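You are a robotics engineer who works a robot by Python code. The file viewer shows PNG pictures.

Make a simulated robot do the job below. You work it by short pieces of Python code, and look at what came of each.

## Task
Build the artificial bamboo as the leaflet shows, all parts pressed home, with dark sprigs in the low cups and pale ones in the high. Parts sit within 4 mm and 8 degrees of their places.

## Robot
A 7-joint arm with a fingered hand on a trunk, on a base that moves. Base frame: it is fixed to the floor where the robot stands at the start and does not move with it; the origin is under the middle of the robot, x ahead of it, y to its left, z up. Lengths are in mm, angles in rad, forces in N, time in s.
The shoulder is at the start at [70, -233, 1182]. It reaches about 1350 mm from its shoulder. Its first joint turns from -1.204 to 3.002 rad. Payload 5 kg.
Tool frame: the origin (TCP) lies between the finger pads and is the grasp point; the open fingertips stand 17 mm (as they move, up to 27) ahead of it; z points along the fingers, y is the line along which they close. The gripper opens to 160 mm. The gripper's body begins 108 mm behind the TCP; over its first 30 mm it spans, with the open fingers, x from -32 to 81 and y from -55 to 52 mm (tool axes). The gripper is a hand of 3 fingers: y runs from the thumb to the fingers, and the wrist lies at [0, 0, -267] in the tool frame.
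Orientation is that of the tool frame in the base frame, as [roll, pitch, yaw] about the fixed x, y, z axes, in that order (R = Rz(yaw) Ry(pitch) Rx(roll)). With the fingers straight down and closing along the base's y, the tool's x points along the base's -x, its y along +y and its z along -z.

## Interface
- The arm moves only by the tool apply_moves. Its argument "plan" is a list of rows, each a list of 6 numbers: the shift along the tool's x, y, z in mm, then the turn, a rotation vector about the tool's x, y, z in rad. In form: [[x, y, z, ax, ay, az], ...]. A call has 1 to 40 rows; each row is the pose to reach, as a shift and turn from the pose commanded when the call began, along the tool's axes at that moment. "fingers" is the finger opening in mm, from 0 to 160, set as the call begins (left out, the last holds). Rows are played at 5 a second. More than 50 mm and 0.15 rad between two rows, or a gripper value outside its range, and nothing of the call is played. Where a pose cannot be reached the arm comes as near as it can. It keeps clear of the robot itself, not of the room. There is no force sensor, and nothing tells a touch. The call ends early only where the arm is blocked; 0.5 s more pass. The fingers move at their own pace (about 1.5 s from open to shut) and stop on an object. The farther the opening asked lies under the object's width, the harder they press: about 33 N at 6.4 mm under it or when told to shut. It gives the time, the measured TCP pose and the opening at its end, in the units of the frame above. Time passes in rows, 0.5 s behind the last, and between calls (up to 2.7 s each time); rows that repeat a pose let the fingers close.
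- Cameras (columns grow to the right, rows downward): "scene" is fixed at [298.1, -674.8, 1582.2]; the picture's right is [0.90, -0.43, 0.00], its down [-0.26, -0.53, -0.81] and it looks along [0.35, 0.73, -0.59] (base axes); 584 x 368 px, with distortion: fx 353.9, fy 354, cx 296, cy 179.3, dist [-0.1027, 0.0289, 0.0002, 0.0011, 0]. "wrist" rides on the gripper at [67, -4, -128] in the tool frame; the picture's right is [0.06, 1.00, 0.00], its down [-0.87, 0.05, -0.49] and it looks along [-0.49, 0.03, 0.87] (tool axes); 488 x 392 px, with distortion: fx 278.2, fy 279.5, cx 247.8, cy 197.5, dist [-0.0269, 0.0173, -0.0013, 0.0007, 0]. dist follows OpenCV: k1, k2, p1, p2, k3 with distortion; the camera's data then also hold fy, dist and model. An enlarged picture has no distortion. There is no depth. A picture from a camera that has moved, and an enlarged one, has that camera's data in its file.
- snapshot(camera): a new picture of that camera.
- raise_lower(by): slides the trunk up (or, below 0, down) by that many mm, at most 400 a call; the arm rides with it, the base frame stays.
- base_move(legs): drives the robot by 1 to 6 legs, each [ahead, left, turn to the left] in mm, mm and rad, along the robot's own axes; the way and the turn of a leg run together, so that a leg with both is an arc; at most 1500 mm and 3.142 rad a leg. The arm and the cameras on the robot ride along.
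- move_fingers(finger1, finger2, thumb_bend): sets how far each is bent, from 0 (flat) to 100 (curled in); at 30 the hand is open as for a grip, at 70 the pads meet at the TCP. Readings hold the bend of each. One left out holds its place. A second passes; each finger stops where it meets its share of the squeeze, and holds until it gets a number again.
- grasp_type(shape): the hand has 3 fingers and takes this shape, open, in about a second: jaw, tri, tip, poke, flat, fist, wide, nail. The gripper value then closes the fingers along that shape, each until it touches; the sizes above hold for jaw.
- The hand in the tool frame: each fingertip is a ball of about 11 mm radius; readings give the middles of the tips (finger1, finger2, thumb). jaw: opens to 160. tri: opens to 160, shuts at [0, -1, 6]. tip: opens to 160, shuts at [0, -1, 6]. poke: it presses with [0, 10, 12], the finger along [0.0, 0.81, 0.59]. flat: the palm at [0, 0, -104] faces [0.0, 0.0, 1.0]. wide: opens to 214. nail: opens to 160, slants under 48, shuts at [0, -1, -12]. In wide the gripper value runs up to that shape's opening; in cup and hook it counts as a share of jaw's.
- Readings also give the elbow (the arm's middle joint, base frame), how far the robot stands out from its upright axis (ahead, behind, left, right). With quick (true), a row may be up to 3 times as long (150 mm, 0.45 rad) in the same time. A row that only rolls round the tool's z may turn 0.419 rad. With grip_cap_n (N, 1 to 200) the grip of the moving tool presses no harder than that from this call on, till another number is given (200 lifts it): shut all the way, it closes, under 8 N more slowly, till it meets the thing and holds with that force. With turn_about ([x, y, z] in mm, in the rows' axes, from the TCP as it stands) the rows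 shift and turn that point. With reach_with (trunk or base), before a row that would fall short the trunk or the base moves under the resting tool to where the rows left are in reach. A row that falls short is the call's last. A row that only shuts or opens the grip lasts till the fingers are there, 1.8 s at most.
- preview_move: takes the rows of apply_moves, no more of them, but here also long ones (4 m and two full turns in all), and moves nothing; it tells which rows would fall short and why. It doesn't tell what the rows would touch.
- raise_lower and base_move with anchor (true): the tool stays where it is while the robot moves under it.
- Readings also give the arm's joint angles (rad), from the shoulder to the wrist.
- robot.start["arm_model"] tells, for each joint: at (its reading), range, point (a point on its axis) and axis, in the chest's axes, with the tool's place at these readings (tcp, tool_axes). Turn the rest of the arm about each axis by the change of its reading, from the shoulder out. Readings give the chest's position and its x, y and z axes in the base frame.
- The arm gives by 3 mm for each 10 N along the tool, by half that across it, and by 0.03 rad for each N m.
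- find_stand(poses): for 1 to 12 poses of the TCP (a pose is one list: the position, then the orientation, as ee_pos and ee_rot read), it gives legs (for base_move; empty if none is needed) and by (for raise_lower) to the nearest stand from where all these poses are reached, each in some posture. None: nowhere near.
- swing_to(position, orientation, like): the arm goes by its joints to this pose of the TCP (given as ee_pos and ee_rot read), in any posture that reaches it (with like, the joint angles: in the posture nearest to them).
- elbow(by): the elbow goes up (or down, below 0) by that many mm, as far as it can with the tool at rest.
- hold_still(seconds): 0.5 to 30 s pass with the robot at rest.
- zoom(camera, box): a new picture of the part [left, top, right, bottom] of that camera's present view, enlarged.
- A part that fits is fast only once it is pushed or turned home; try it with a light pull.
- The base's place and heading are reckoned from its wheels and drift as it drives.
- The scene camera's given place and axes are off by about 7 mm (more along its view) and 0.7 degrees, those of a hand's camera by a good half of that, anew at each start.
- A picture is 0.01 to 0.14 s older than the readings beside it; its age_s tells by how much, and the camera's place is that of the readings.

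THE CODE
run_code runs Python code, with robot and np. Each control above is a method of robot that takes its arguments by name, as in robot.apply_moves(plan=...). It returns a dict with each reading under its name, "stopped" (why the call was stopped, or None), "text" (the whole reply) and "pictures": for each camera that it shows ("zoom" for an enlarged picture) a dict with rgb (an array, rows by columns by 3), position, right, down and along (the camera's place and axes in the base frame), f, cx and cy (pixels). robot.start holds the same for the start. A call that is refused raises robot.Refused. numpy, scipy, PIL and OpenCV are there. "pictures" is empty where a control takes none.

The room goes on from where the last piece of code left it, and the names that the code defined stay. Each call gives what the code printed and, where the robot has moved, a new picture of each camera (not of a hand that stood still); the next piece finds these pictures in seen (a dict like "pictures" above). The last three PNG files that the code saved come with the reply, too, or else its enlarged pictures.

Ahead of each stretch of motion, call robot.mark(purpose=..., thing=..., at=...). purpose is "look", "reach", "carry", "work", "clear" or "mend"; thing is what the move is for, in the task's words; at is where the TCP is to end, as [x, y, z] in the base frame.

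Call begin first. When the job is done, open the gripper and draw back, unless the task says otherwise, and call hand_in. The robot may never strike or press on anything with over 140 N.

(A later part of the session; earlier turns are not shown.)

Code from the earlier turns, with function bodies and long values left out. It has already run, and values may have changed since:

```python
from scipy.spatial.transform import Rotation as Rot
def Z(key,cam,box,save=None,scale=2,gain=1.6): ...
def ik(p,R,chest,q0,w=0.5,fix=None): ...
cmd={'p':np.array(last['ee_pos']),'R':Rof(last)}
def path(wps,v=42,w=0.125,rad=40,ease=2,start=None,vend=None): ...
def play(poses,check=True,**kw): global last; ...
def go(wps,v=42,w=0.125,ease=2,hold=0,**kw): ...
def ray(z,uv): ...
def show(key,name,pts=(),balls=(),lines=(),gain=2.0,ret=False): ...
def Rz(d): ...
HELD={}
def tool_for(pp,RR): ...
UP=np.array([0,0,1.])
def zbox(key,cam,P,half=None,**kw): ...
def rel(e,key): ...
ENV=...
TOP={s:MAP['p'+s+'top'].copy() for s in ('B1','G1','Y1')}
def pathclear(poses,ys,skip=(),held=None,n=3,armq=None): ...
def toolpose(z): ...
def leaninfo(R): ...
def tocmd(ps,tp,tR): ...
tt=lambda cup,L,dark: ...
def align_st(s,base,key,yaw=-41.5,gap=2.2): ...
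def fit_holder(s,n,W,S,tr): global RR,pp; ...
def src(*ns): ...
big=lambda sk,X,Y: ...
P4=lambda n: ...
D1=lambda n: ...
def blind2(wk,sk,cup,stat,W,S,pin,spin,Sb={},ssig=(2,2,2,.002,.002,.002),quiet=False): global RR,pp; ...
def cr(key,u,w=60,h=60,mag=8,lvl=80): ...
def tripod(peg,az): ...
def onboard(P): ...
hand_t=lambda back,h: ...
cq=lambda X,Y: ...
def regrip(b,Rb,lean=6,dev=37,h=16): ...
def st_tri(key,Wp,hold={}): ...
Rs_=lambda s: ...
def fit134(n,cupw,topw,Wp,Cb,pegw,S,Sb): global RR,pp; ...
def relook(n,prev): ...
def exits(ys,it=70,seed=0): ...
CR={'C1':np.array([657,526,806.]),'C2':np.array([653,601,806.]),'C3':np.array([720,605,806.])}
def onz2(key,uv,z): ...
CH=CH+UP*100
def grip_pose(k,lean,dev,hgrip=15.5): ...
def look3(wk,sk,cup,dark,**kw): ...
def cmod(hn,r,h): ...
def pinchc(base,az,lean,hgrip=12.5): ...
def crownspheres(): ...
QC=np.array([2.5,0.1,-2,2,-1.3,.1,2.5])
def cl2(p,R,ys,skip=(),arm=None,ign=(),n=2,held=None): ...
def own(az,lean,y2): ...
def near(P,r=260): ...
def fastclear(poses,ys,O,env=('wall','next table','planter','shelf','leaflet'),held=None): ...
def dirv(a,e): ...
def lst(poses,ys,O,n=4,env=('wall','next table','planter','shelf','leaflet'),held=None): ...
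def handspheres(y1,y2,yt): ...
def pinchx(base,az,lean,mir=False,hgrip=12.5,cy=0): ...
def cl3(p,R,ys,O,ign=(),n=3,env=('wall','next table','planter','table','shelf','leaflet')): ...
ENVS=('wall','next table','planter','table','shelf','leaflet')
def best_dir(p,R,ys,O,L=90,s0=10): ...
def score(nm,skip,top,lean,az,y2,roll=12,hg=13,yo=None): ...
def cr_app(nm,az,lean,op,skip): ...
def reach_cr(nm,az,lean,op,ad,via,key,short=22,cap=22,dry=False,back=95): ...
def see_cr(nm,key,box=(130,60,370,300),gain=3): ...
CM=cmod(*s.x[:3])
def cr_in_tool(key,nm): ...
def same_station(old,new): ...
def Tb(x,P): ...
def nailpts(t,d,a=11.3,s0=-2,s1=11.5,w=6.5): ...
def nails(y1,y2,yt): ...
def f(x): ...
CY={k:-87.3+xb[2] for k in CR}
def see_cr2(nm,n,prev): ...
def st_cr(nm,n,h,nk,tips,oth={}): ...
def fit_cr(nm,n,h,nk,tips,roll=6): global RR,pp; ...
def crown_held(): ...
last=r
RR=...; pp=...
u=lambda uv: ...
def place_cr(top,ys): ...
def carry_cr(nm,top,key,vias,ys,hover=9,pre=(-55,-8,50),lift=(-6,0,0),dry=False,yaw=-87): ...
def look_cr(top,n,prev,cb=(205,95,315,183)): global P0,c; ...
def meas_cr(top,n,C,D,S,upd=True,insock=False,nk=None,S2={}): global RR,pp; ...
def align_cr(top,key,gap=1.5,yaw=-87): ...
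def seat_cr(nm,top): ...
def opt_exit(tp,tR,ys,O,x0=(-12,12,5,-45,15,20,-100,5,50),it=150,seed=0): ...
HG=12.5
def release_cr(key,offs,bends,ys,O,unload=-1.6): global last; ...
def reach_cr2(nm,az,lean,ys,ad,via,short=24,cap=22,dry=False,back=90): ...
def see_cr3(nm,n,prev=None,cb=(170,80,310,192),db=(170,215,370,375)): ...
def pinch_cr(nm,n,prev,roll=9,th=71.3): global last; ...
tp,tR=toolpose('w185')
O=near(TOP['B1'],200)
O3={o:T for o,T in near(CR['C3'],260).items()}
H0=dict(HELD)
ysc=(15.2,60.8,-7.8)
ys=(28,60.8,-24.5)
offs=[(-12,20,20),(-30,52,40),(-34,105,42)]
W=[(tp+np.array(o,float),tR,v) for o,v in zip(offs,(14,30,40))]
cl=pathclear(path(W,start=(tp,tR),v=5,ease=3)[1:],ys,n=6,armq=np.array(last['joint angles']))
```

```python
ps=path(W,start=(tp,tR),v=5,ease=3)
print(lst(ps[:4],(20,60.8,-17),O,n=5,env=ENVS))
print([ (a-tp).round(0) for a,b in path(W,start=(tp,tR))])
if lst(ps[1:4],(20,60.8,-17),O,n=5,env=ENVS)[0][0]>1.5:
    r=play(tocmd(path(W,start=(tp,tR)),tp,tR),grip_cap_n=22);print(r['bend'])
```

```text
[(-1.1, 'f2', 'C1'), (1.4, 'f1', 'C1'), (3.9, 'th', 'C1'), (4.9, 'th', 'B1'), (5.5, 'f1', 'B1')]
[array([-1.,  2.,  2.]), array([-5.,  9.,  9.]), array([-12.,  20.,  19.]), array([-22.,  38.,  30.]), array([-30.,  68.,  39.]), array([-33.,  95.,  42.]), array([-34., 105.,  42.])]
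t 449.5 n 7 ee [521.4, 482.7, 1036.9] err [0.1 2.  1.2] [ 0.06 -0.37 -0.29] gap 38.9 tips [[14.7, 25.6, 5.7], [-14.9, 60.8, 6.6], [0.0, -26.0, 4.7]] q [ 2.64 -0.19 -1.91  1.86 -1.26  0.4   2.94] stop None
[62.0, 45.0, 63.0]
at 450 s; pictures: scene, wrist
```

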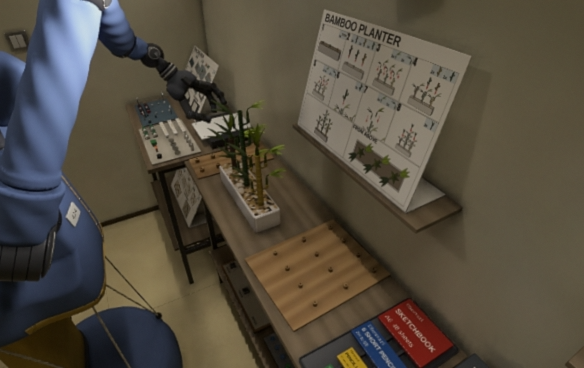

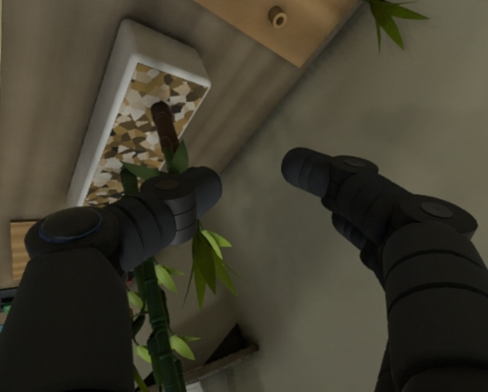

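```python
zbox('s186','scene',TOP['B1']+UP*35);show('s186','a.png',gain=3)
Z('w186','wrist',[100,80,300,320]);show('w186','b.png',gain=3.4,pts=[TOP['B1']]+[pp+RR@CM[j] for j in range(5)])
ys3=(26,60.8,-25.5);AZ,LE=191,44
p,R=pinchc(CR['C3'],AZ,LE,HG)
for ad,via in (((165,45),[((575,575,975),.5)]),((160,40),[((570,580,970),.45)]),((150,40),[((570,590,970),.45)])):
    reach_cr2('C3',AZ,LE,ys3,ad,via,short=28,dry=True)
    print(lst([(p+dirv(*ad)*s_,R) for s_ in range(0,30,4)],ys3,O3,n=5,env=ENVS))
```

```text
11 [(14.5, 'th', 'C3'), (17.2, 'f1', 'C3'), (19.7, 'f2', 'C3'), (19.7, 'th', 'd6'), (25.3, 'f2', 'wall'), (26.3, 'th', 'h_C3'), (33.0, 'th', 'table'), (34.3, 'th', 'h_C1'), (36.6, 'f1', 'h_C3')] [661.86 605.79 888.84]
DRY every row is in reach
fingertips at the last pose, as now bent (base frame): [[704.0, 625.0, 842.0], [732.0, 644.0, 872.0], [703.0, 572.0, 833.0]]
[(3.4, 'f2', 'C3'), (6.5, 'f2', 'wall'), (8.6, 'f1', 'C3'), (10.9, 'th', 'C3'), (12.7, 'th', 'h_C3')]
11 [(13.9, 'th', 'C3'), (19.6, 'th', 'd6'), (20.0, 'f1', 'C3'), (22.5, 'f2', 'C3'), (24.3, 'th', 'h_C3'), (26.3, 'f2', 'wall'), (31.2, 'th', 'table'), (33.0, 'th', 'h_C1'), (36.1, 'f1', 'next table')] [658.54 612.9  883.05]
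DRY every row is in reach
fingertips at the last pose, as now bent (base frame): [[703.0, 627.0, 840.0], [731.0, 646.0, 870.0], [702.0, 574.0, 831.0]]
[(3.4, 'f2', 'C3'), (6.5, 'f2', 'wall'), (8.6, 'f1', 'C3'), (10.2, 'th', 'C3'), (12.7, 'th', 'h_C3')]
11 [(10.5, 'th', 'C3'), (20.1, 'th', 'd6'), (21.9, 'f1', 'C3'), (22.0, 'th', 'h_C3'), (24.5, 'f2', 'wall'), (25.7, 'f2', 'C3'), (31.2, 'th', 'table'), (33.7, 'f1', 'next table'), (33.9, 'th', 'h_C1')] [663.62 623.79 883.05]
DRY every row is in reach
fingertips at the last pose, as now bent (base frame): [[704.0, 631.0, 840.0], [733.0, 650.0, 870.0], [703.0, 577.0, 831.0]]
[(3.4, 'f2', 'C3'), (6.5, 'f2', 'wall'), (8.5, 'th', 'C3'), (8.6, 'f1', 'C3'), (12.7, 'th', 'h_C3')]
at 450 s; pictures: scene, wrist, a.png, b.png
```

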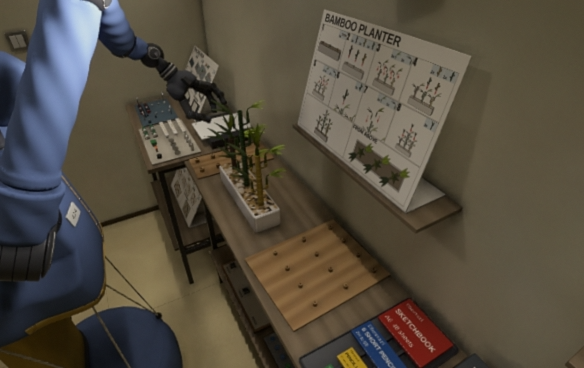

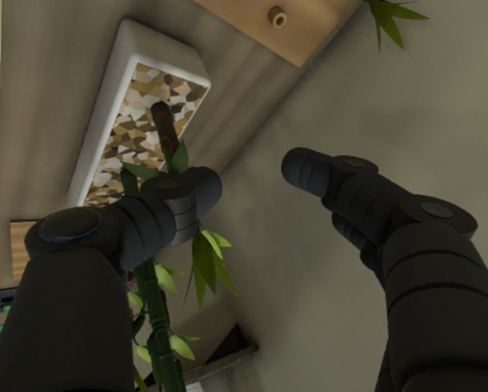

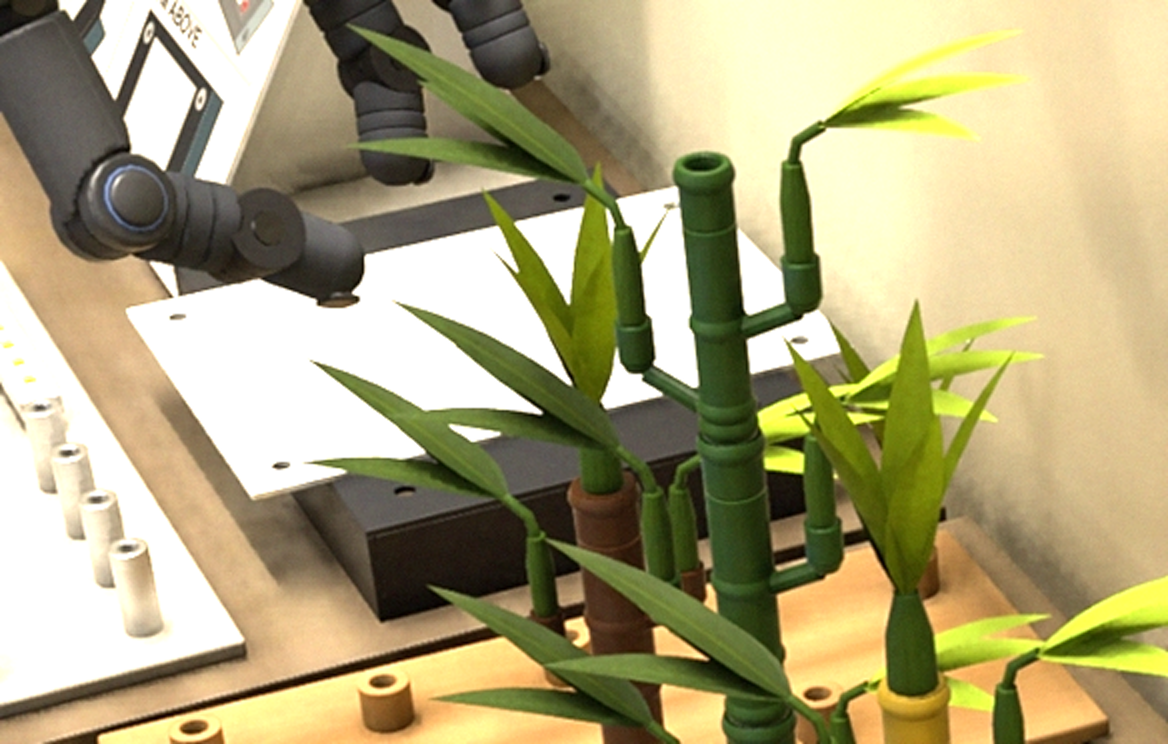

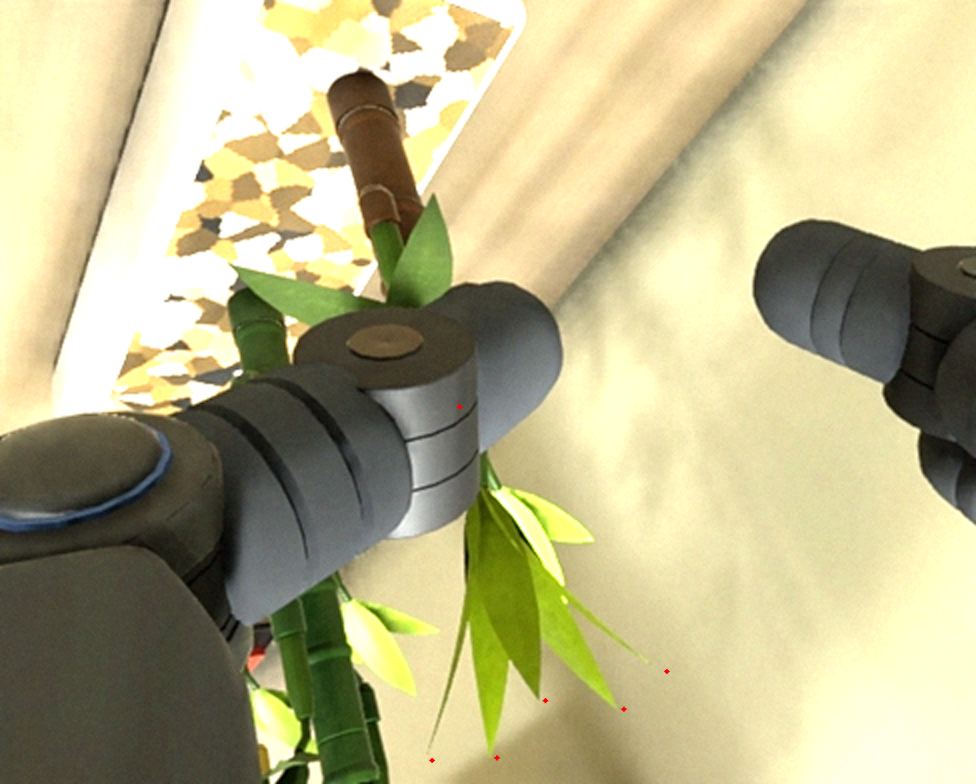

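```python
AD=(160,40)
if reach_cr2('C3',AZ,LE,ys3,AD,[((570,580,970),.45)],short=28):
    see_cr3('C3',187)
```

```text
11 [(13.9, 'th', 'C3'), (19.6, 'th', 'd6'), (20.0, 'f1', 'C3'), (22.5, 'f2', 'C3'), (24.3, 'th', 'h_C3'), (26.3, 'f2', 'wall'), (31.2, 'th', 'table'), (33.0, 'th', 'h_C1'), (36.1, 'f1', 'next table')] [658.54 612.9  883.05]
t 452.8 n 11 ee [703.6, 596.5, 845.1] err [0.4 0.8 3.4] [-0.04 -0.3  -0.05] gap 38.9 tips [[14.7, 25.6, 5.7], [-14.9, 60.8, 6.6], [0.0, -26.0, 4.7]] q [ 2.19 -0.22 -2.06  1.67 -1.   -0.23  2.26] stop None
{0: [313.0, 452.0], 1: [507.0, 375.0], 2: [756.0, 286.0], 3: [787.0, 283.0], 4: [453.0, 409.0]} n [496. 371.] close [445. 483.] {'HB': [135.0, -346.0], 'HG': [-541.0, 10.0], 'C1': [67.0, 298.0], 'C2': [395.0, 156.0], 'C3': [468.0, 297.0]}
at 453 s; pictures: scene, wrist, a.png, b.png, c.png
```

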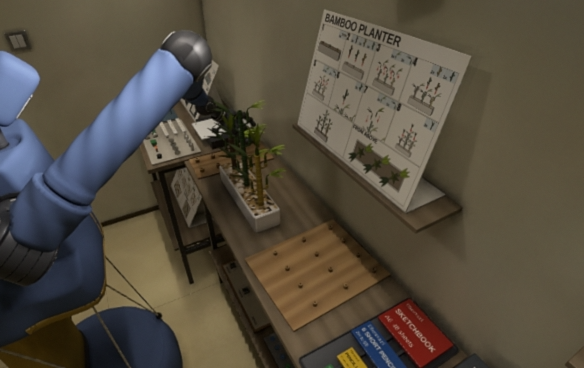

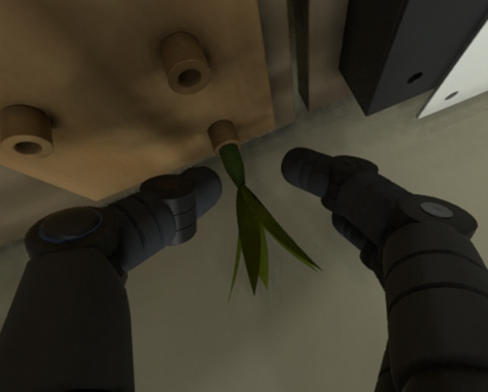

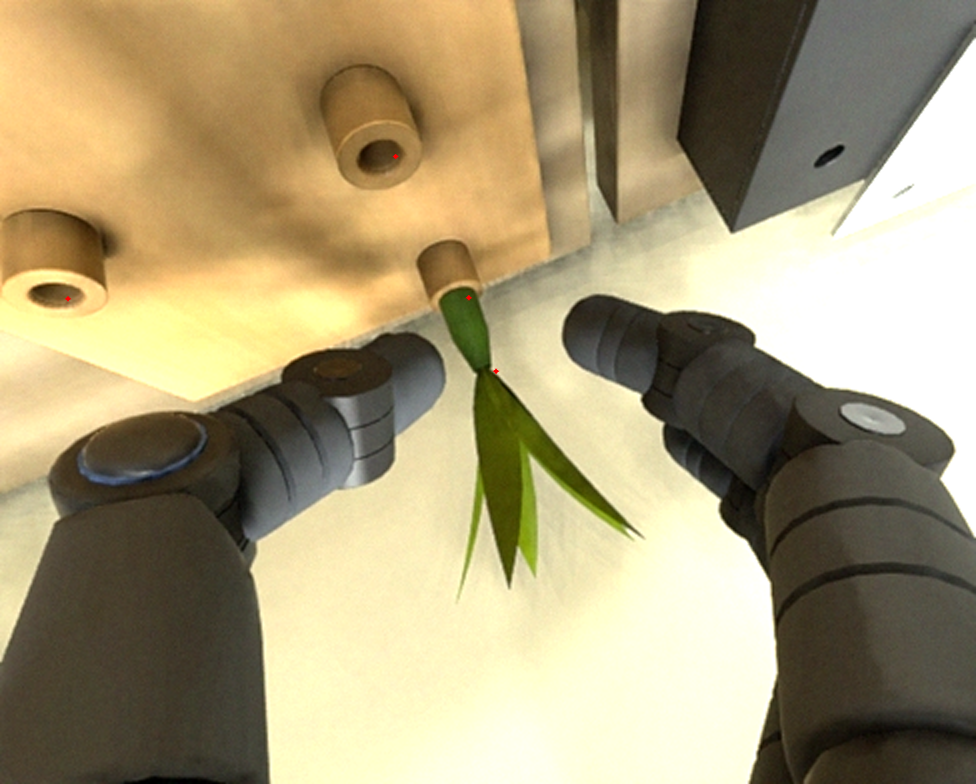

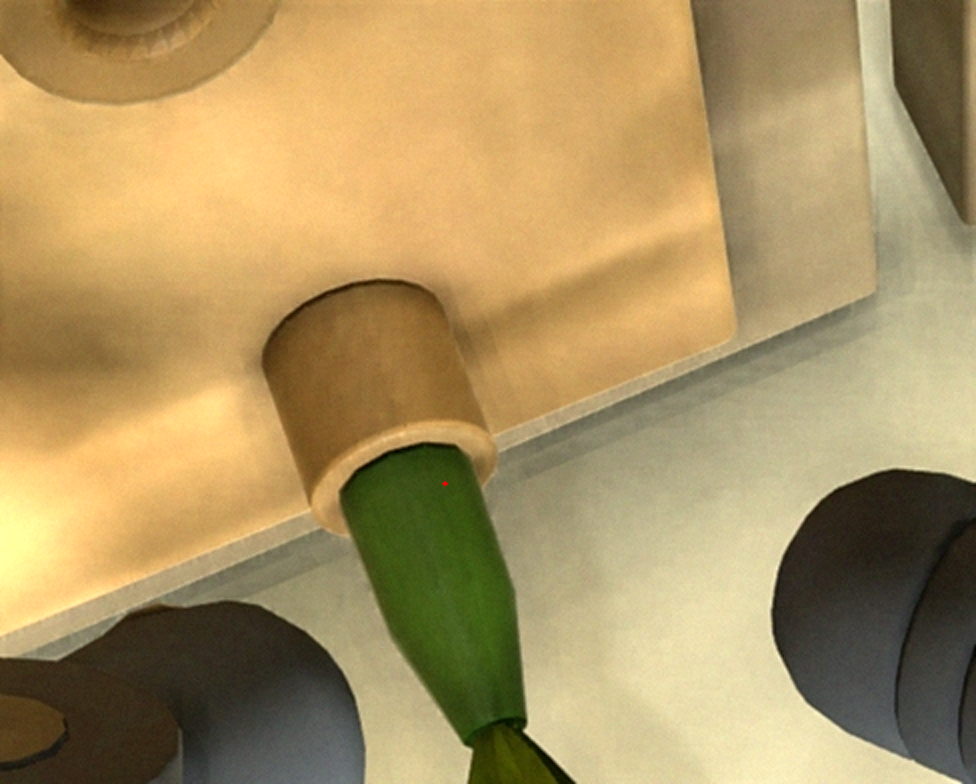

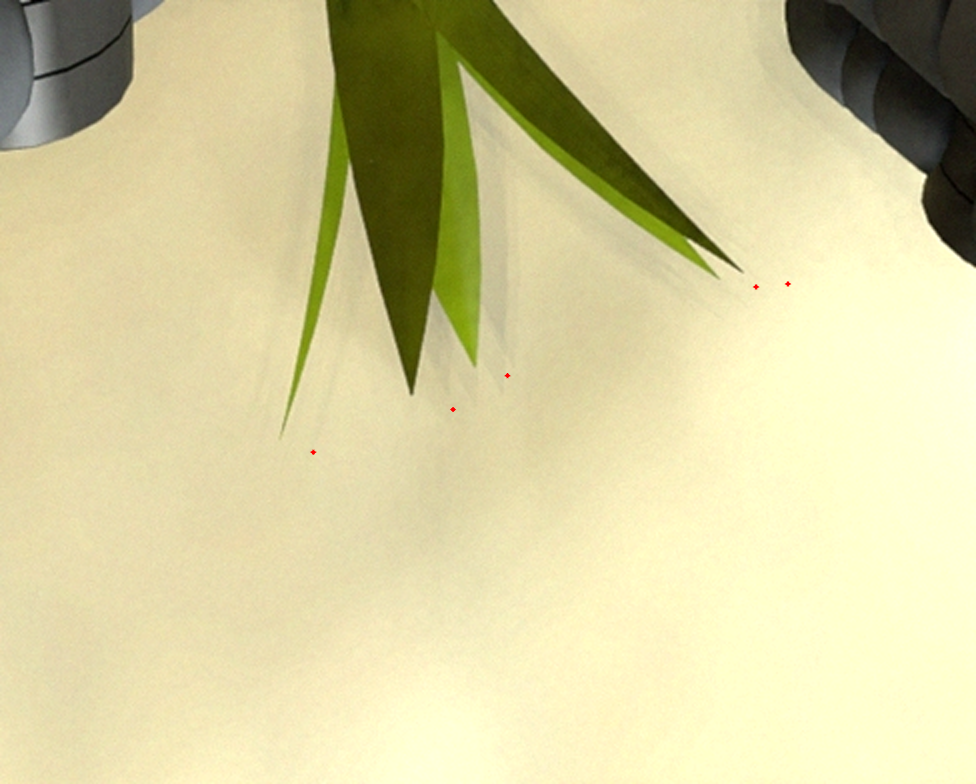

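```python
print(st_cr('C3',187,(404,481),(483,371),{0:(279,441),1:(476,367),2:(720,279),3:(744,273),4:(412,396)},{'C1':(55,292),'C2':(379,154)}))
tp,tR=toolpose('w187');p,R=pinchc(CR['C3'],AZ,LE,HG)
pc,Rc=rel((p,R),'w187');print(tp,p,pc-cmd['p'],np.degrees(Rot.from_matrix(Rc@cmd['R'].T).as_rotvec()))
print(lst([(tp+(p-tp)*a,R) for a in np.linspace(0,1,8)],ys3,O3,n=6,env=ENVS))
# wall check: where the wall meets the table edge, from this picture
for uv in ((875,292),(497,452),(0,650)):
    o,d=ray('w187c',uv);print([ (z,(o+d*(z-o[2])/d[2]).round(1)) for z in (782,786)])
print(ENV['table'](np.array([[700,550,800.]])),ENV['wall'](np.array([[760,640,850.]])))
```

```text
cam [-0.73  2.92  2.25] [-0.02  0.02  0.18] [0.1, -0.4, 0.1, -1.3, 0.2, 0.2, 0.1, 0.1, 0.2, -0.1, 0.0, 0.2, -0.5, 0.2, 0.1, 1.3, 0.0, 0.7]
stem pt [ 2.73 -8.75 30.95] grip height 32.6 along -12.6 across -18.3 stem [-0.6   0.36 -0.72]
(np.float64(-12.56188616086655), np.float64(-18.26410543130493), np.float64(-20.083983922048056))
[702.98 598.14 845.3 ] [723.33 589.32 825.2 ] [ 20.35  -8.82 -20.1 ] [ 0.1   0.17 -0.13]
[(3.4, 'f2', 'C3'), (6.5, 'f2', 'wall'), (8.6, 'f1', 'C3'), (9.8, 'th', 'C3'), (12.7, 'th', 'h_C3'), (13.2, 'th', 'table')]
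[(782, array([763.2, 651.2, 782. ])), (786, array([756. , 649.5, 786. ]))]
[(782, array([765.8, 604.3, 782. ])), (786, array([758.6, 604.3, 786. ]))]
[(782, array([766.7, 541. , 782. ])), (786, array([759.4, 543.2, 786. ]))]
[11.5] [7.15]
at 453 s; pictures: none, as the robot has not moved
```

```python
robot.mark(purpose='reach',thing='crown',at=list(p))
go([(pc,Rc,9)],ease=1.5)
see_cr3('C3',188,'w187',cb=(190,100,310,196),db=(215,256,385,392))
```

```text
t 454.2 n 5 ee [723.5, 588.1, 823.9] err [-0.   1.3  2.3] [-0.17 -0.45  0.1 ] gap 38.9 tips [[14.7, 25.6, 5.7], [-14.9, 60.8, 6.6], [0.0, -26.0, 4.7]] q [ 2.15 -0.21 -2.09  1.64 -0.98 -0.25  2.23] stop None
{0: [172.0, 528.0], 1: [428.0, 384.0], 2: [783.0, 277.0], 3: [881.0, 327.0], 4: [401.0, 532.0]} n [520. 398.] close [431. 454.] {'HB': [-94.0, -963.0], 'HG': [-1339.0, -190.0], 'C1': [-14.0, 317.0], 'C2': [407.0, 136.0], 'C3': [487.0, 310.0]}
at 454 s; pictures: scene, wrist, a.png, b.png, c.png
```

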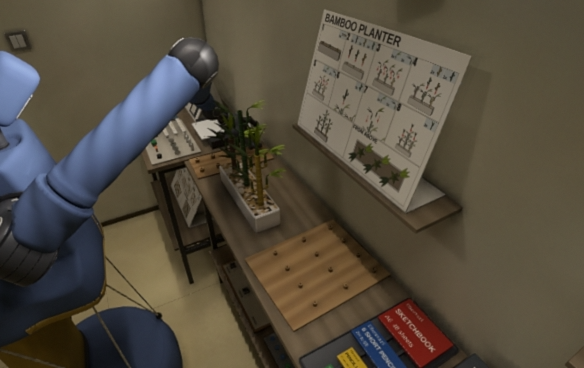

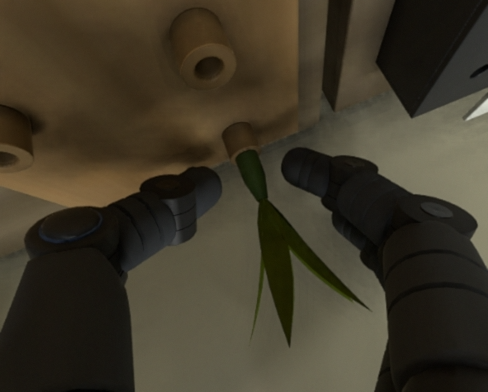

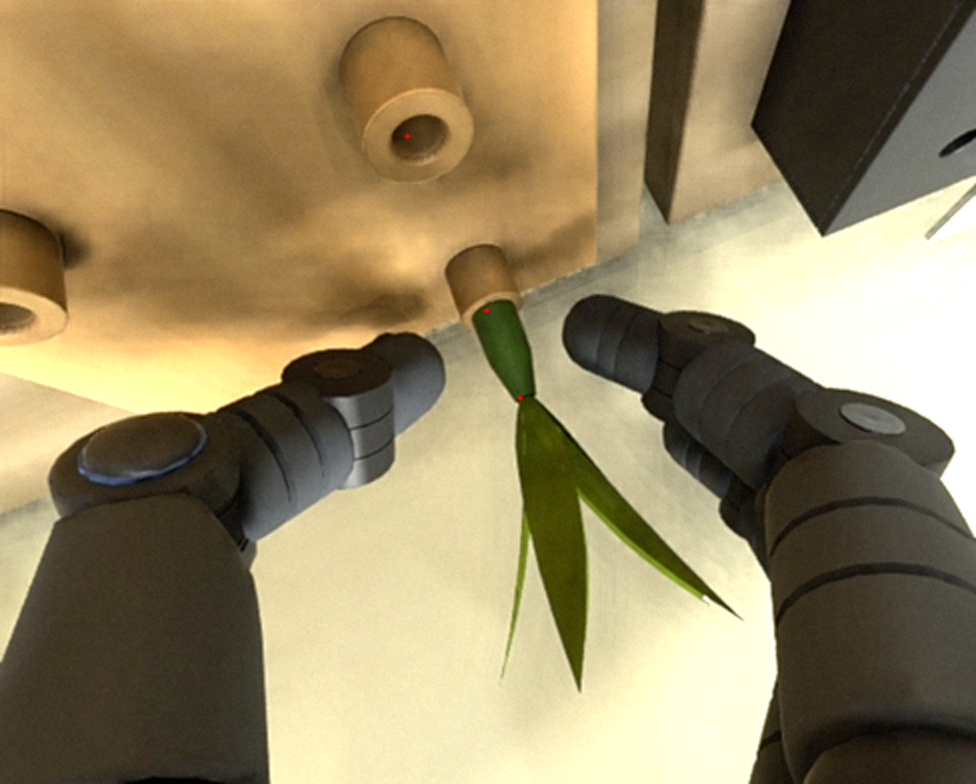

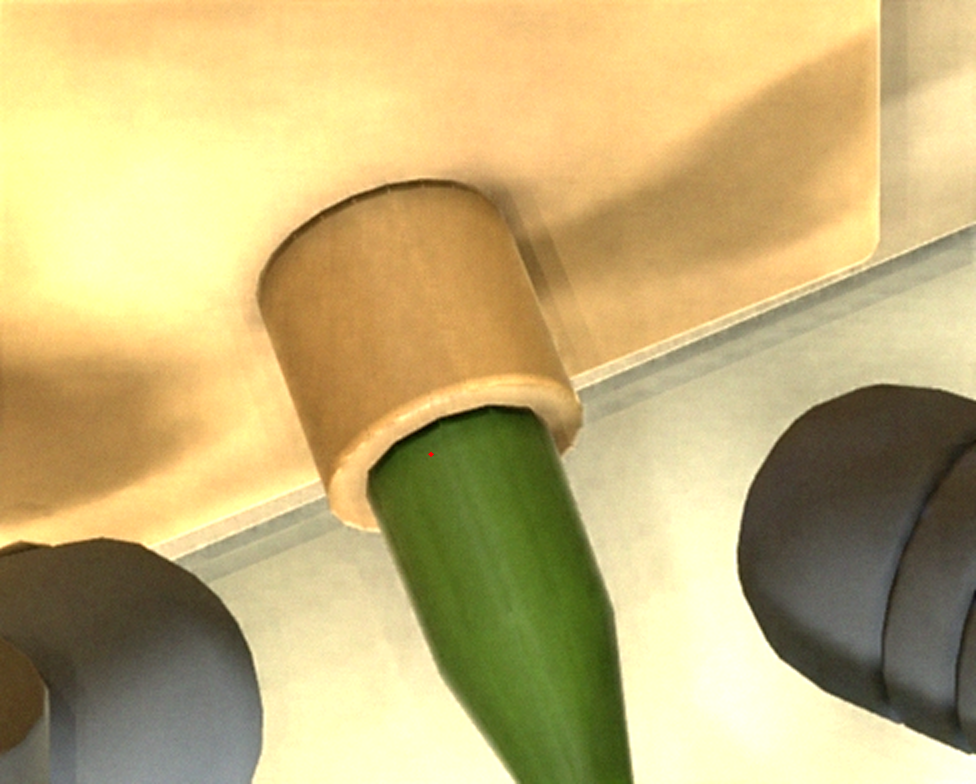

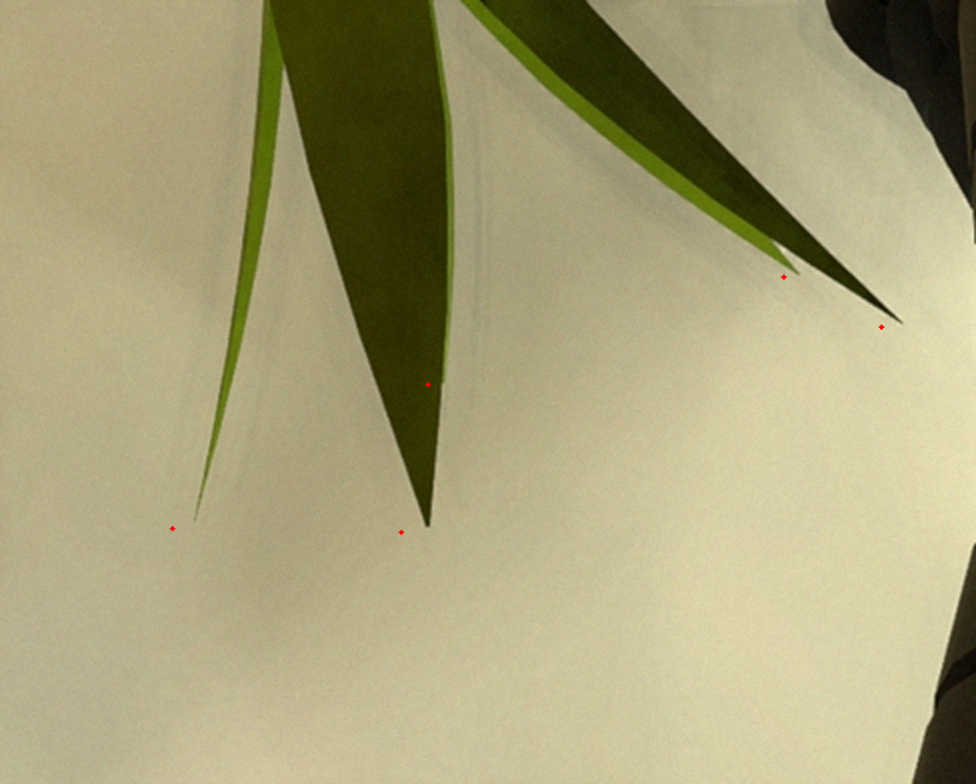

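```python
print(st_cr('C3',188,(455,451),(526,398),{0:(194,523),1:(444,383),2:(801,275),3:(903,324),4:(428,528)},{'C2':(417,135)}))
tp,tR=toolpose('w188');print(p-tp,np.degrees(Rot.from_matrix(R@tR.T).as_rotvec()))
```

```text
cam [-1.14  1.56  1.77] [-0.03 -0.04  0.09] [0.1, 0.4, 0.0, -0.7, -0.4, 0.7, 0.3, -0.7, 0.2, -0.4, 0.5, -0.1, -0.5, 0.1, 0.0, 0.2]
stem pt [9.54 2.18 3.56] grip height 13.0 along 0.4 across 0.9 stem [-0.6   0.36 -0.72]
(np.float64(0.357262493323953), np.float64(0.8882258678444116), np.float64(-0.5265563779540936))
[-0.92  0.15 -0.56] [ 0.16  0.26 -0.15]
at 454 s; pictures: none, as the robot has not moved
```

```python
pinch_cr('C3',189,'w188')
```

```text
[71.0, 45.0, 70.0] [[15.1, 11.6, 1.3], [-14.9, 60.8, 6.6], [-0.1, -10.8, 5.6]] 455.5
{0: [211.0, 509.0], 1: [493.0, 364.0], 2: [842.0, 269.0], 3: [878.0, 347.0], 4: [368.0, 544.0]} n [528. 397.] close [461. 452.] {'HB': [-47.0, -951.0], 'HG': [-1284.0, -183.0], 'C1': [-1.0, 317.0], 'C2': [420.0, 136.0], 'C3': [494.0, 310.0]}
at 455 s; pictures: scene, wrist, a.png, b.png, c.png
```

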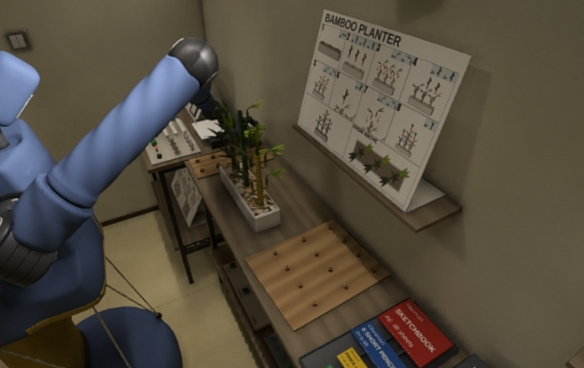

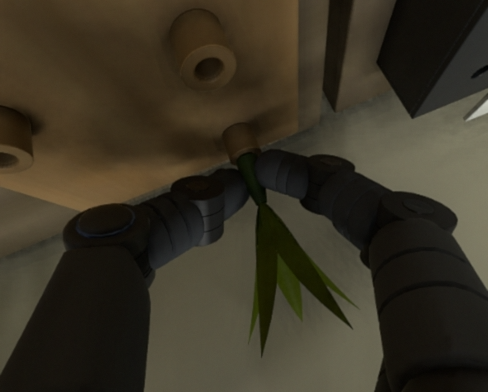

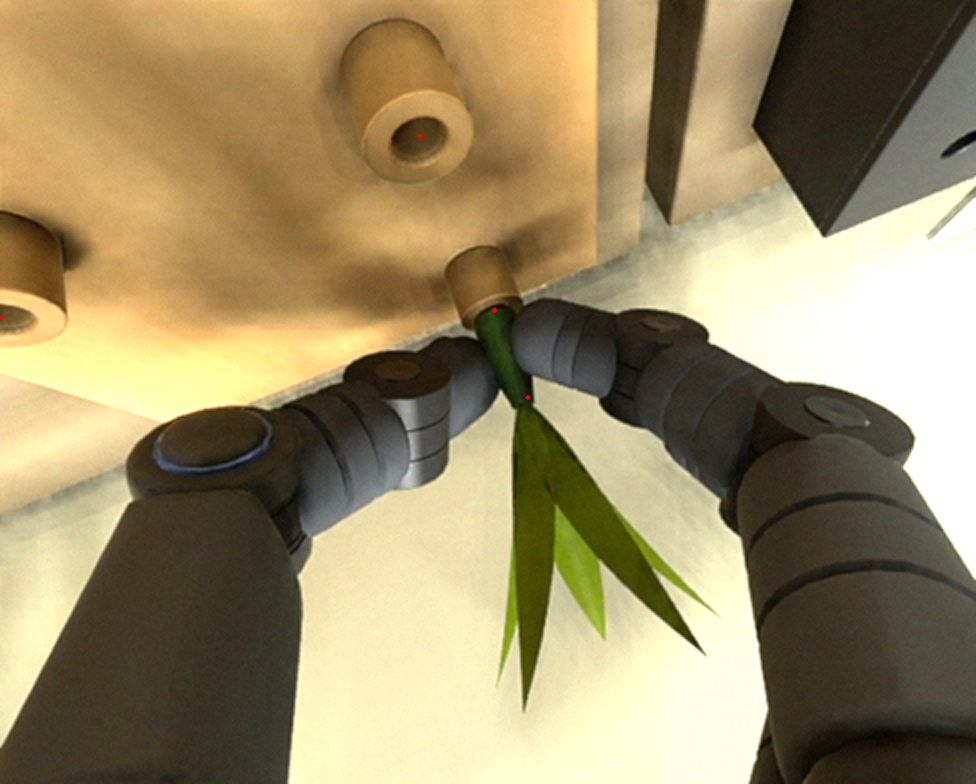

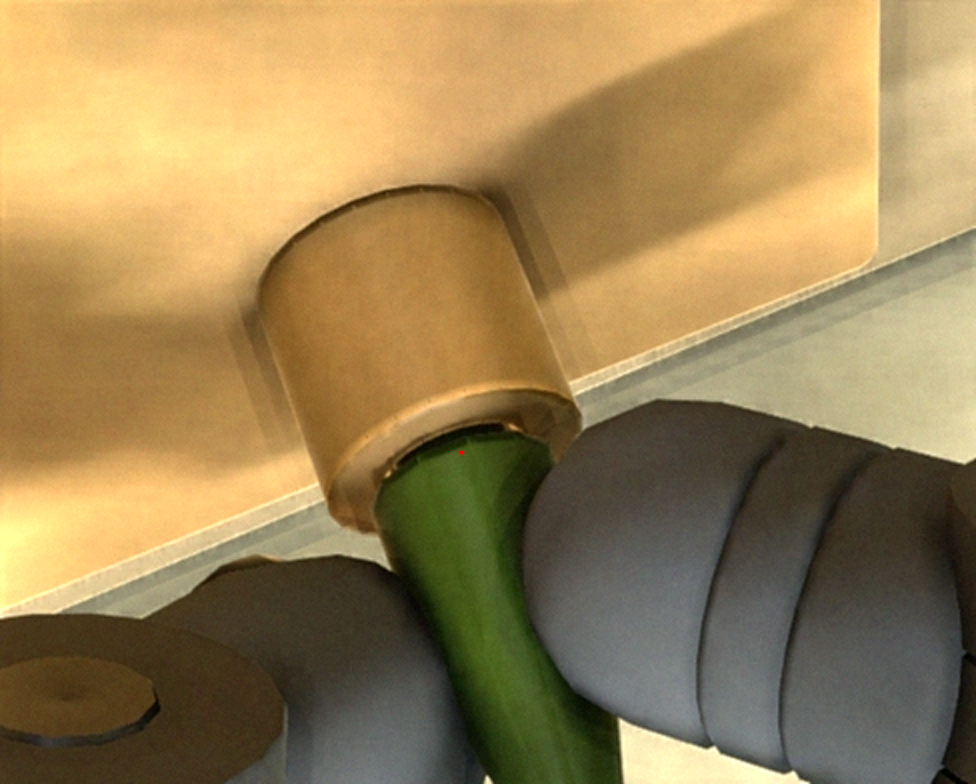

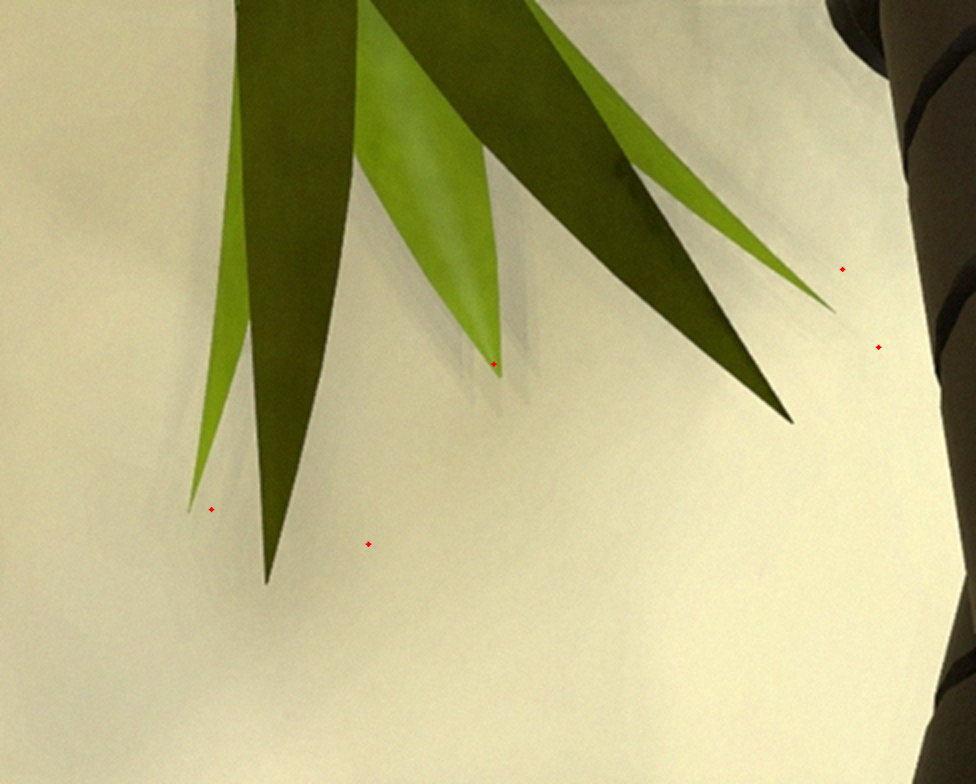

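```python
fit_cr('C3',189,(465,477),(525,404),{0:(188,515),1:(500,378),2:(836,313),3:(793,423),4:(267,584)},roll=18)
r=robot.snapshot(camera='wrist');print([k for k in r if k!='pictures'])
ysc=(11.6,60.8,-10.8)
place_cr('G3',ysc)
```

```text
fit [721.21 595.27 807.82] tilt [-0.03 -2.27] yaw -71.7 sd [0.24 0.13 0.06] [0.09 0.17 0.19] res [-0.6  0.4 -0.4  0.6 -0.3 -1.1 -0.1 -0.   0.4  0.4  0.8  0.3 -0.3 -0.3]
held [15.22 -1.54 11.57] [-0.61  0.32 -0.72] grip h 11.2 stem across -0.4 line.stem 1.1
['stopped', 'text', 'taken']
-91 (44, 169) [ 2.67  0.29 -1.92  2.11 -1.32  0.19  2.39] 0.0 [(8.3, 'th', 'p2'), (16.9, 'held', 'p2'), (19.2, 'f1', 'p2'), (20.8, 'held', 'd2')]
-87 (44, 173) [ 2.67  0.33 -1.91  2.13 -1.29  0.17  2.33] 0.0 [(7.2, 'th', 'p2'), (16.9, 'held', 'p2'), (19.8, 'f1', 'p2'), (20.8, 'held', 'd2')]
-83 (44, 177) [ 2.66  0.36 -1.9   2.14 -1.26  0.15  2.27] 0.0 [(6.2, 'th', 'p2'), (16.9, 'held', 'p2'), (20.3, 'f1', 'd2'), (20.3, 'f1', 'p2')]
own [(6.6, 'f2', 'own'), (8.3, 'f1', 'own'), (9.4, 'th', 'own')]
at 455 s; pictures: none, as the robot has not moved
```

```python
for vias,pre,lift in (([((620,540,1010),.25),((560,420,1170),.7)],(-8,45,55),(-10,-2,0)),
                      ([((600,545,1020),.25),((540,430,1180),.7)],(-10,40,55),(-12,0,0)),
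                      ([((610,555,1030),.3),((560,440,1170),.7)],(-4,50,45),(-12,0,0))):
    carry_cr('C3','G3','w189',vias,ysc,pre=pre,lift=lift,dry=True)
```

```text
21 [(5.1, 'held', 'G3'), (9.0, 'f2', 'wall'), (17.7, 'f1', 'G3'), (18.6, 'th', 'p2'), (20.3, 'held', 'p2'), (20.9, 'th', 'G3'), (21.3, 'held', 'wall'), (22.1, 'arm', 'd2'), (22.2, 'th', 'C1'), (27.7, 'f1', 'p2'), (30.0, 'th', 'd2')] [ 566.14  263.43 1167.01] (44, 173)
DRY every row is in reach
22 [(5.1, 'held', 'G3'), (9.7, 'f2', 'wall'), (17.7, 'f1', 'G3'), (18.6, 'th', 'p2'), (20.3, 'held', 'p2'), (20.9, 'th', 'G3'), (22.0, 'held', 'wall'), (23.0, 'arm', 'd2'), (27.7, 'f1', 'p2'), (33.0, 'held', 'd2'), (33.9, 'f1', 'd2')] [ 566.14  263.43 1167.01] (44, 173)
DRY every row is in reach
21 [(5.1, 'held', 'G3'), (9.6, 'f2', 'wall'), (17.7, 'f1', 'G3'), (18.6, 'th', 'p2'), (20.3, 'held', 'p2'), (20.9, 'th', 'G3'), (21.9, 'held', 'wall'), (22.9, 'arm', 'd2'), (27.7, 'f1', 'p2'), (33.0, 'held', 'd2'), (33.9, 'f1', 'd2')] [ 566.14  263.43 1167.01] (44, 173)
DRY every row is in reach
at 455 s; pictures: scene, wrist
```

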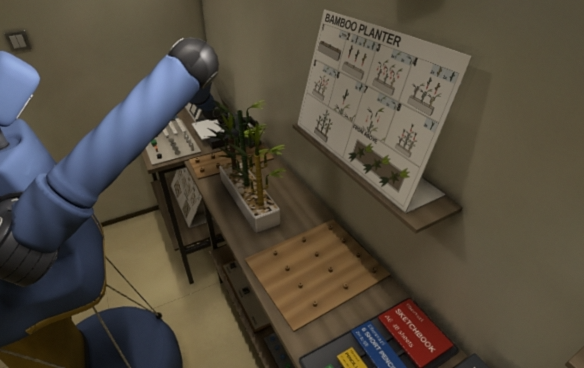

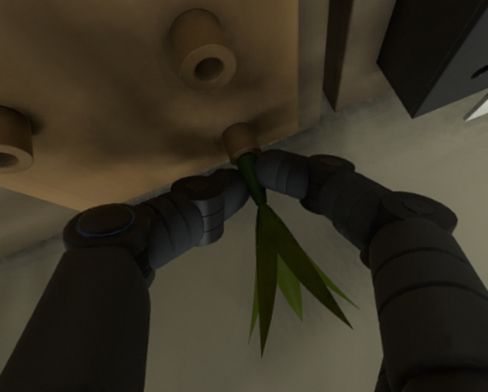

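```python
if carry_cr('C3','G3','w189',[((610,555,1030),.3),((560,440,1170),.7)],ysc,pre=(-4,50,45),lift=(-12,0,0)):
    look_cr('G3',190,'w189')
```

```text
21 [(5.1, 'held', 'G3'), (9.6, 'f2', 'wall'), (17.7, 'f1', 'G3'), (18.6, 'th', 'p2'), (20.3, 'held', 'p2'), (20.9, 'th', 'G3'), (21.9, 'held', 'wall'), (22.9, 'arm', 'd2'), (27.7, 'f1', 'p2'), (33.0, 'held', 'd2'), (33.9, 'f1', 'd2')] [ 566.14  263.43 1167.01] (44, 173)
t 460.8 n 21 ee [565.5, 260.7, 1164.2] err [ 0.1 -0.4  1.4] [0.09 0.02 0.06] gap 12.4 tips [[15.6, 14.5, 1.2], [-14.9, 60.8, 6.6], [-0.2, -9.1, 4.5]] q [ 2.71  0.33 -1.91  2.1  -1.29  0.22  2.31] stop None
pred peg-top [-1.29 -0.16  6.92] [ 0.36 -0.5 ]
d {0: [187.0, 513.0], 1: [500.0, 378.0], 2: [837.0, 314.0], 3: [795.0, 424.0], 4: [266.0, 583.0]} c {'h': [372.0, 565.0], 'peg': [315.0, 393.0]} top [294. 308.] n [494. 497.]
sz {'h': [573.0, 346.0], 'peg': [584.0, 459.0], 'n': [552.0, 104.0]} top [601. 519.] s {0: [612.0, 170.0], 1: [690.0, 124.0], 2: [597.0, 88.0], 3: [461.0, 111.0], 4: [466.0, 162.0]}
at 461 s; pictures: scene, wrist, a.png, b.png, c.png
```

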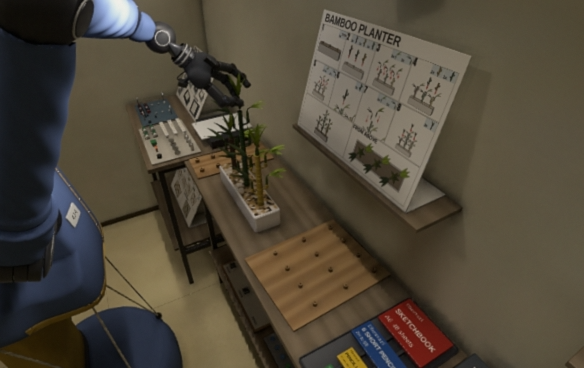

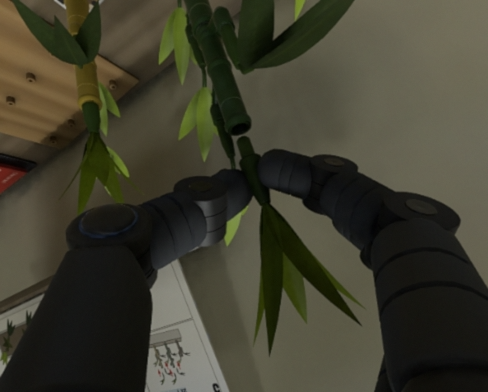

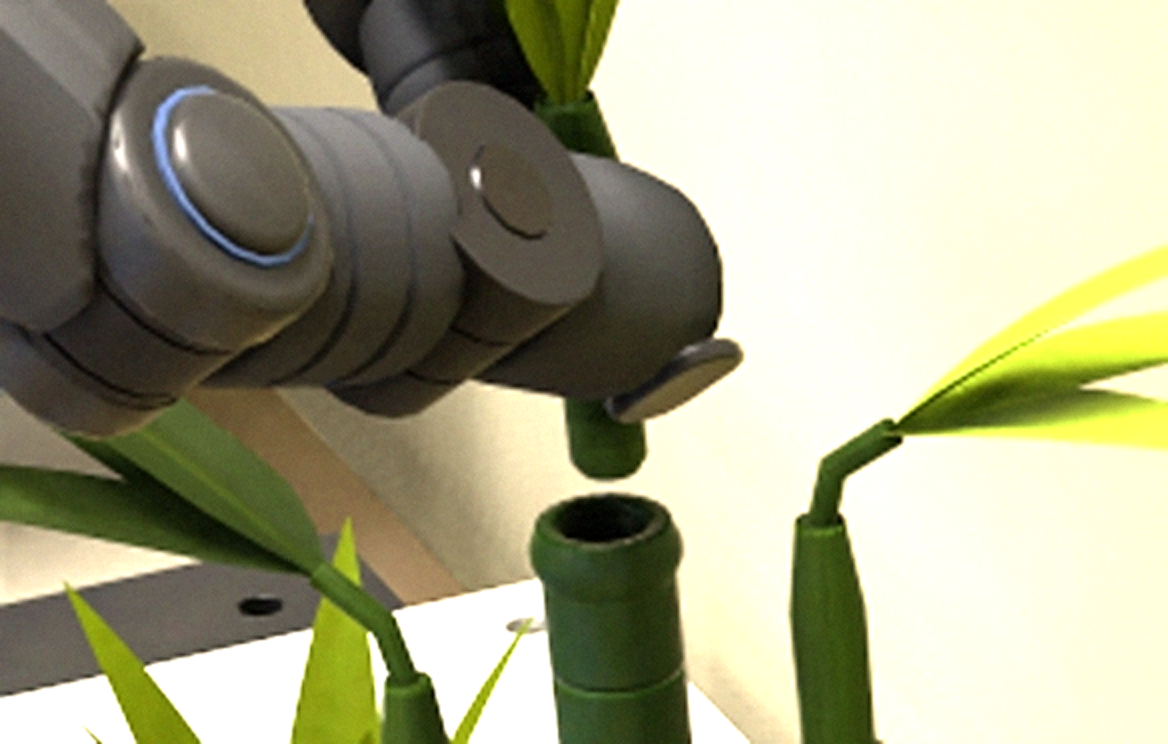

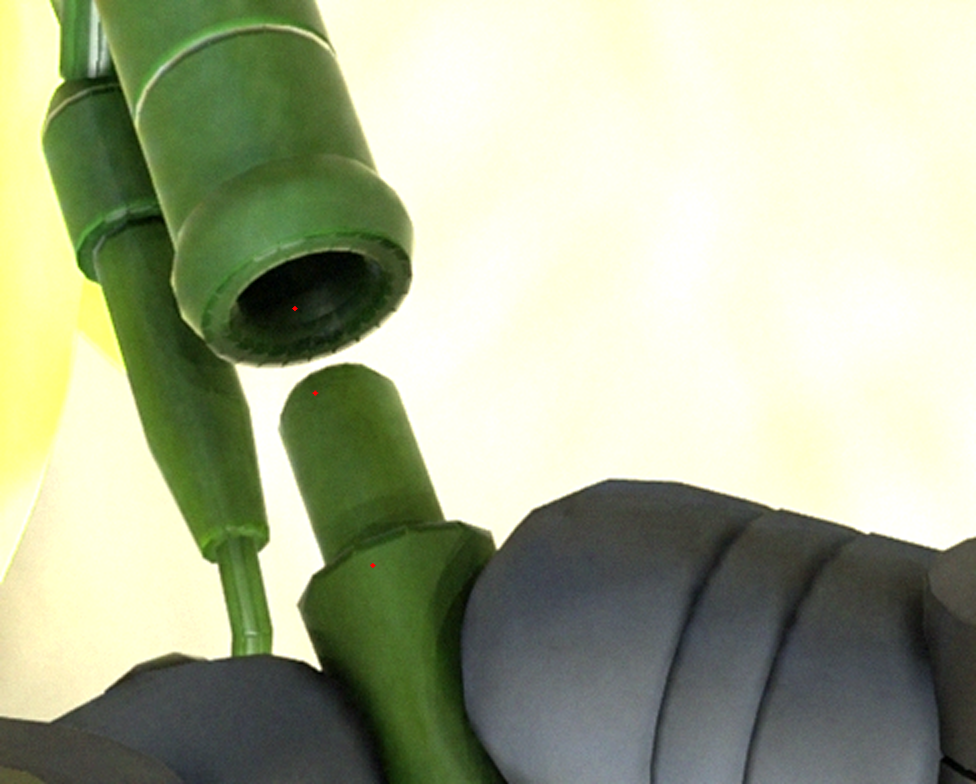

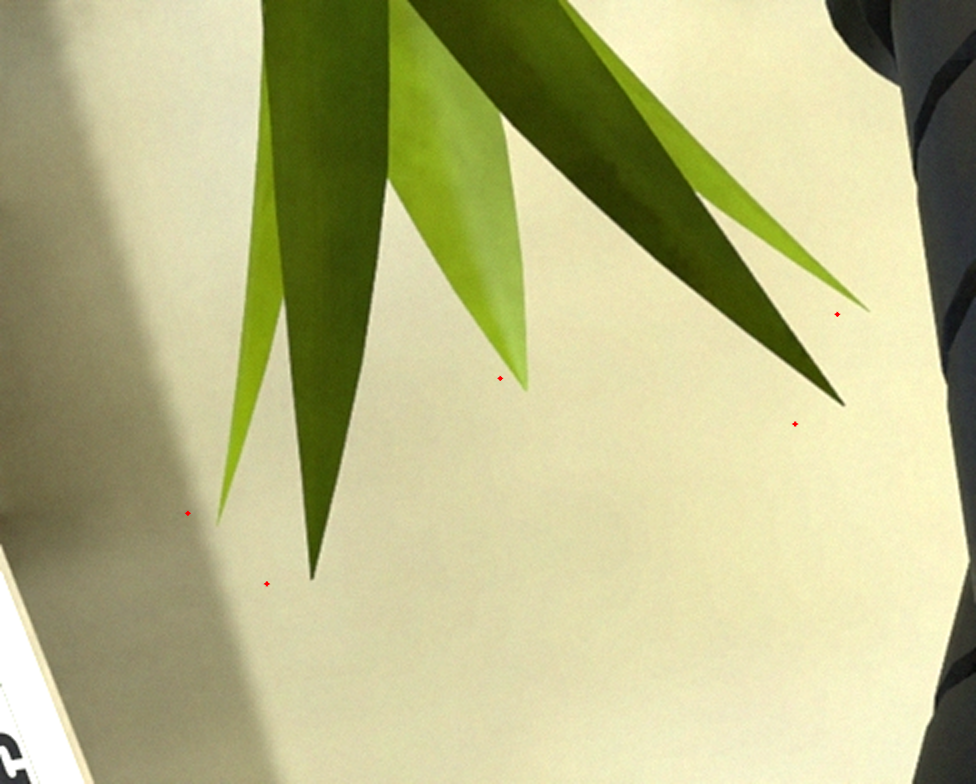

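```python
meas_cr('G3',190,{'top':(307,297),'peg':(338,392),'h':(398,571)},{0:(217,526),1:(527,391),2:(871,312),3:(845,406),4:(312,580)},{'top':(606,519),'peg':(608,460),'n':(565,101)})
e=tool_for(TOP['G3']+UP*(12.4+1.8),Rz(-87));pc,Rc=rel(e,'w190');print('move',pc-cmd['p'],np.degrees(Rot.from_matrix(Rc@cmd['R'].T).as_rotvec()))
place_cr('G3',(14.5,60.8,-9.1))
```

```text
top moved [ 0.46 -0.15 -0.03]
cam [0.94 0.5  1.22] [-0.   -0.02  0.01] [0.1, 0.1]
slide -0.28 res [-0.4 -2.2 -0.3  1.8 -1.  -0.1 -0.3 -0.9  0.7 -0.4  1.   0.2 -0.7  0.3  0.  -1.4  0.7 -0.1]
tilt [-0.87  0.66] yaw -88.2 peg-top [ 0.72 -0.46  6.89] base-top [ 0.54 -0.32 19.29] held [15.31 -0.06 11.48]
move [-0.12  0.14 -5.2 ] [0.65 0.87 1.15]
-91 (42, 172) [ 2.67  0.32 -1.91  2.11 -1.31  0.2   2.37] 0.0 [(7.0, 'th', 'p2'), (16.4, 'held', 'p2'), (19.4, 'f1', 'p2'), (21.2, 'held', 'd2')]
-87 (42, 176) [ 2.66  0.35 -1.9   2.13 -1.28  0.18  2.31] 0.0 [(6.0, 'th', 'p2'), (16.4, 'held', 'p2'), (20.0, 'f1', 'p2'), (21.2, 'held', 'd2')]
-83 (42, 180) [ 2.65  0.39 -1.9   2.14 -1.24  0.17  2.25] 0.0 [(4.9, 'th', 'p2'), (16.4, 'held', 'p2'), (20.6, 'f1', 'p2'), (21.2, 'held', 'd2')]
own [(4.3, 'f2', 'own'), (8.4, 'f1', 'own'), (9.4, 'th', 'own')]
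at 461 s; pictures: none, as the robot has not moved
```

```python
align_cr('G3','w190',gap=1.8,yaw=-87.5)
look_cr('G3',191,'w190')
```

```text
move [-0.18  0.13 -5.2 ] [0.65 0.87 0.65]
t 461.9 n 3 ee [564.9, 262.2, 1158.5] err [-0.3  1.   0.9] [-0.31 -0.38 -0.06] gap 12.4 tips [[15.6, 14.5, 1.2], [-14.9, 60.8, 6.6], [-0.2, -9.1, 4.5]] q [ 2.7   0.34 -1.91  2.11 -1.28  0.21  2.31] stop None
pred peg-top [-0.46  0.38  2.99] [-0.25  0.44]
d {0: [215.0, 526.0], 1: [526.0, 389.0], 2: [873.0, 311.0], 3: [847.0, 406.0], 4: [310.0, 581.0]} c {'h': [397.0, 566.0], 'peg': [337.0, 397.0]} top [321. 363.] n [506. 496.]
sz {'h': [581.0, 378.0], 'peg': [593.0, 491.0], 'n': [555.0, 137.0]} top [601. 519.] s {0: [608.0, 182.0], 1: [688.0, 136.0], 2: [597.0, 103.0], 3: [461.0, 126.0], 4: [464.0, 176.0]}
at 462 s; pictures: scene, wrist, a.png, b.png, c.png
```

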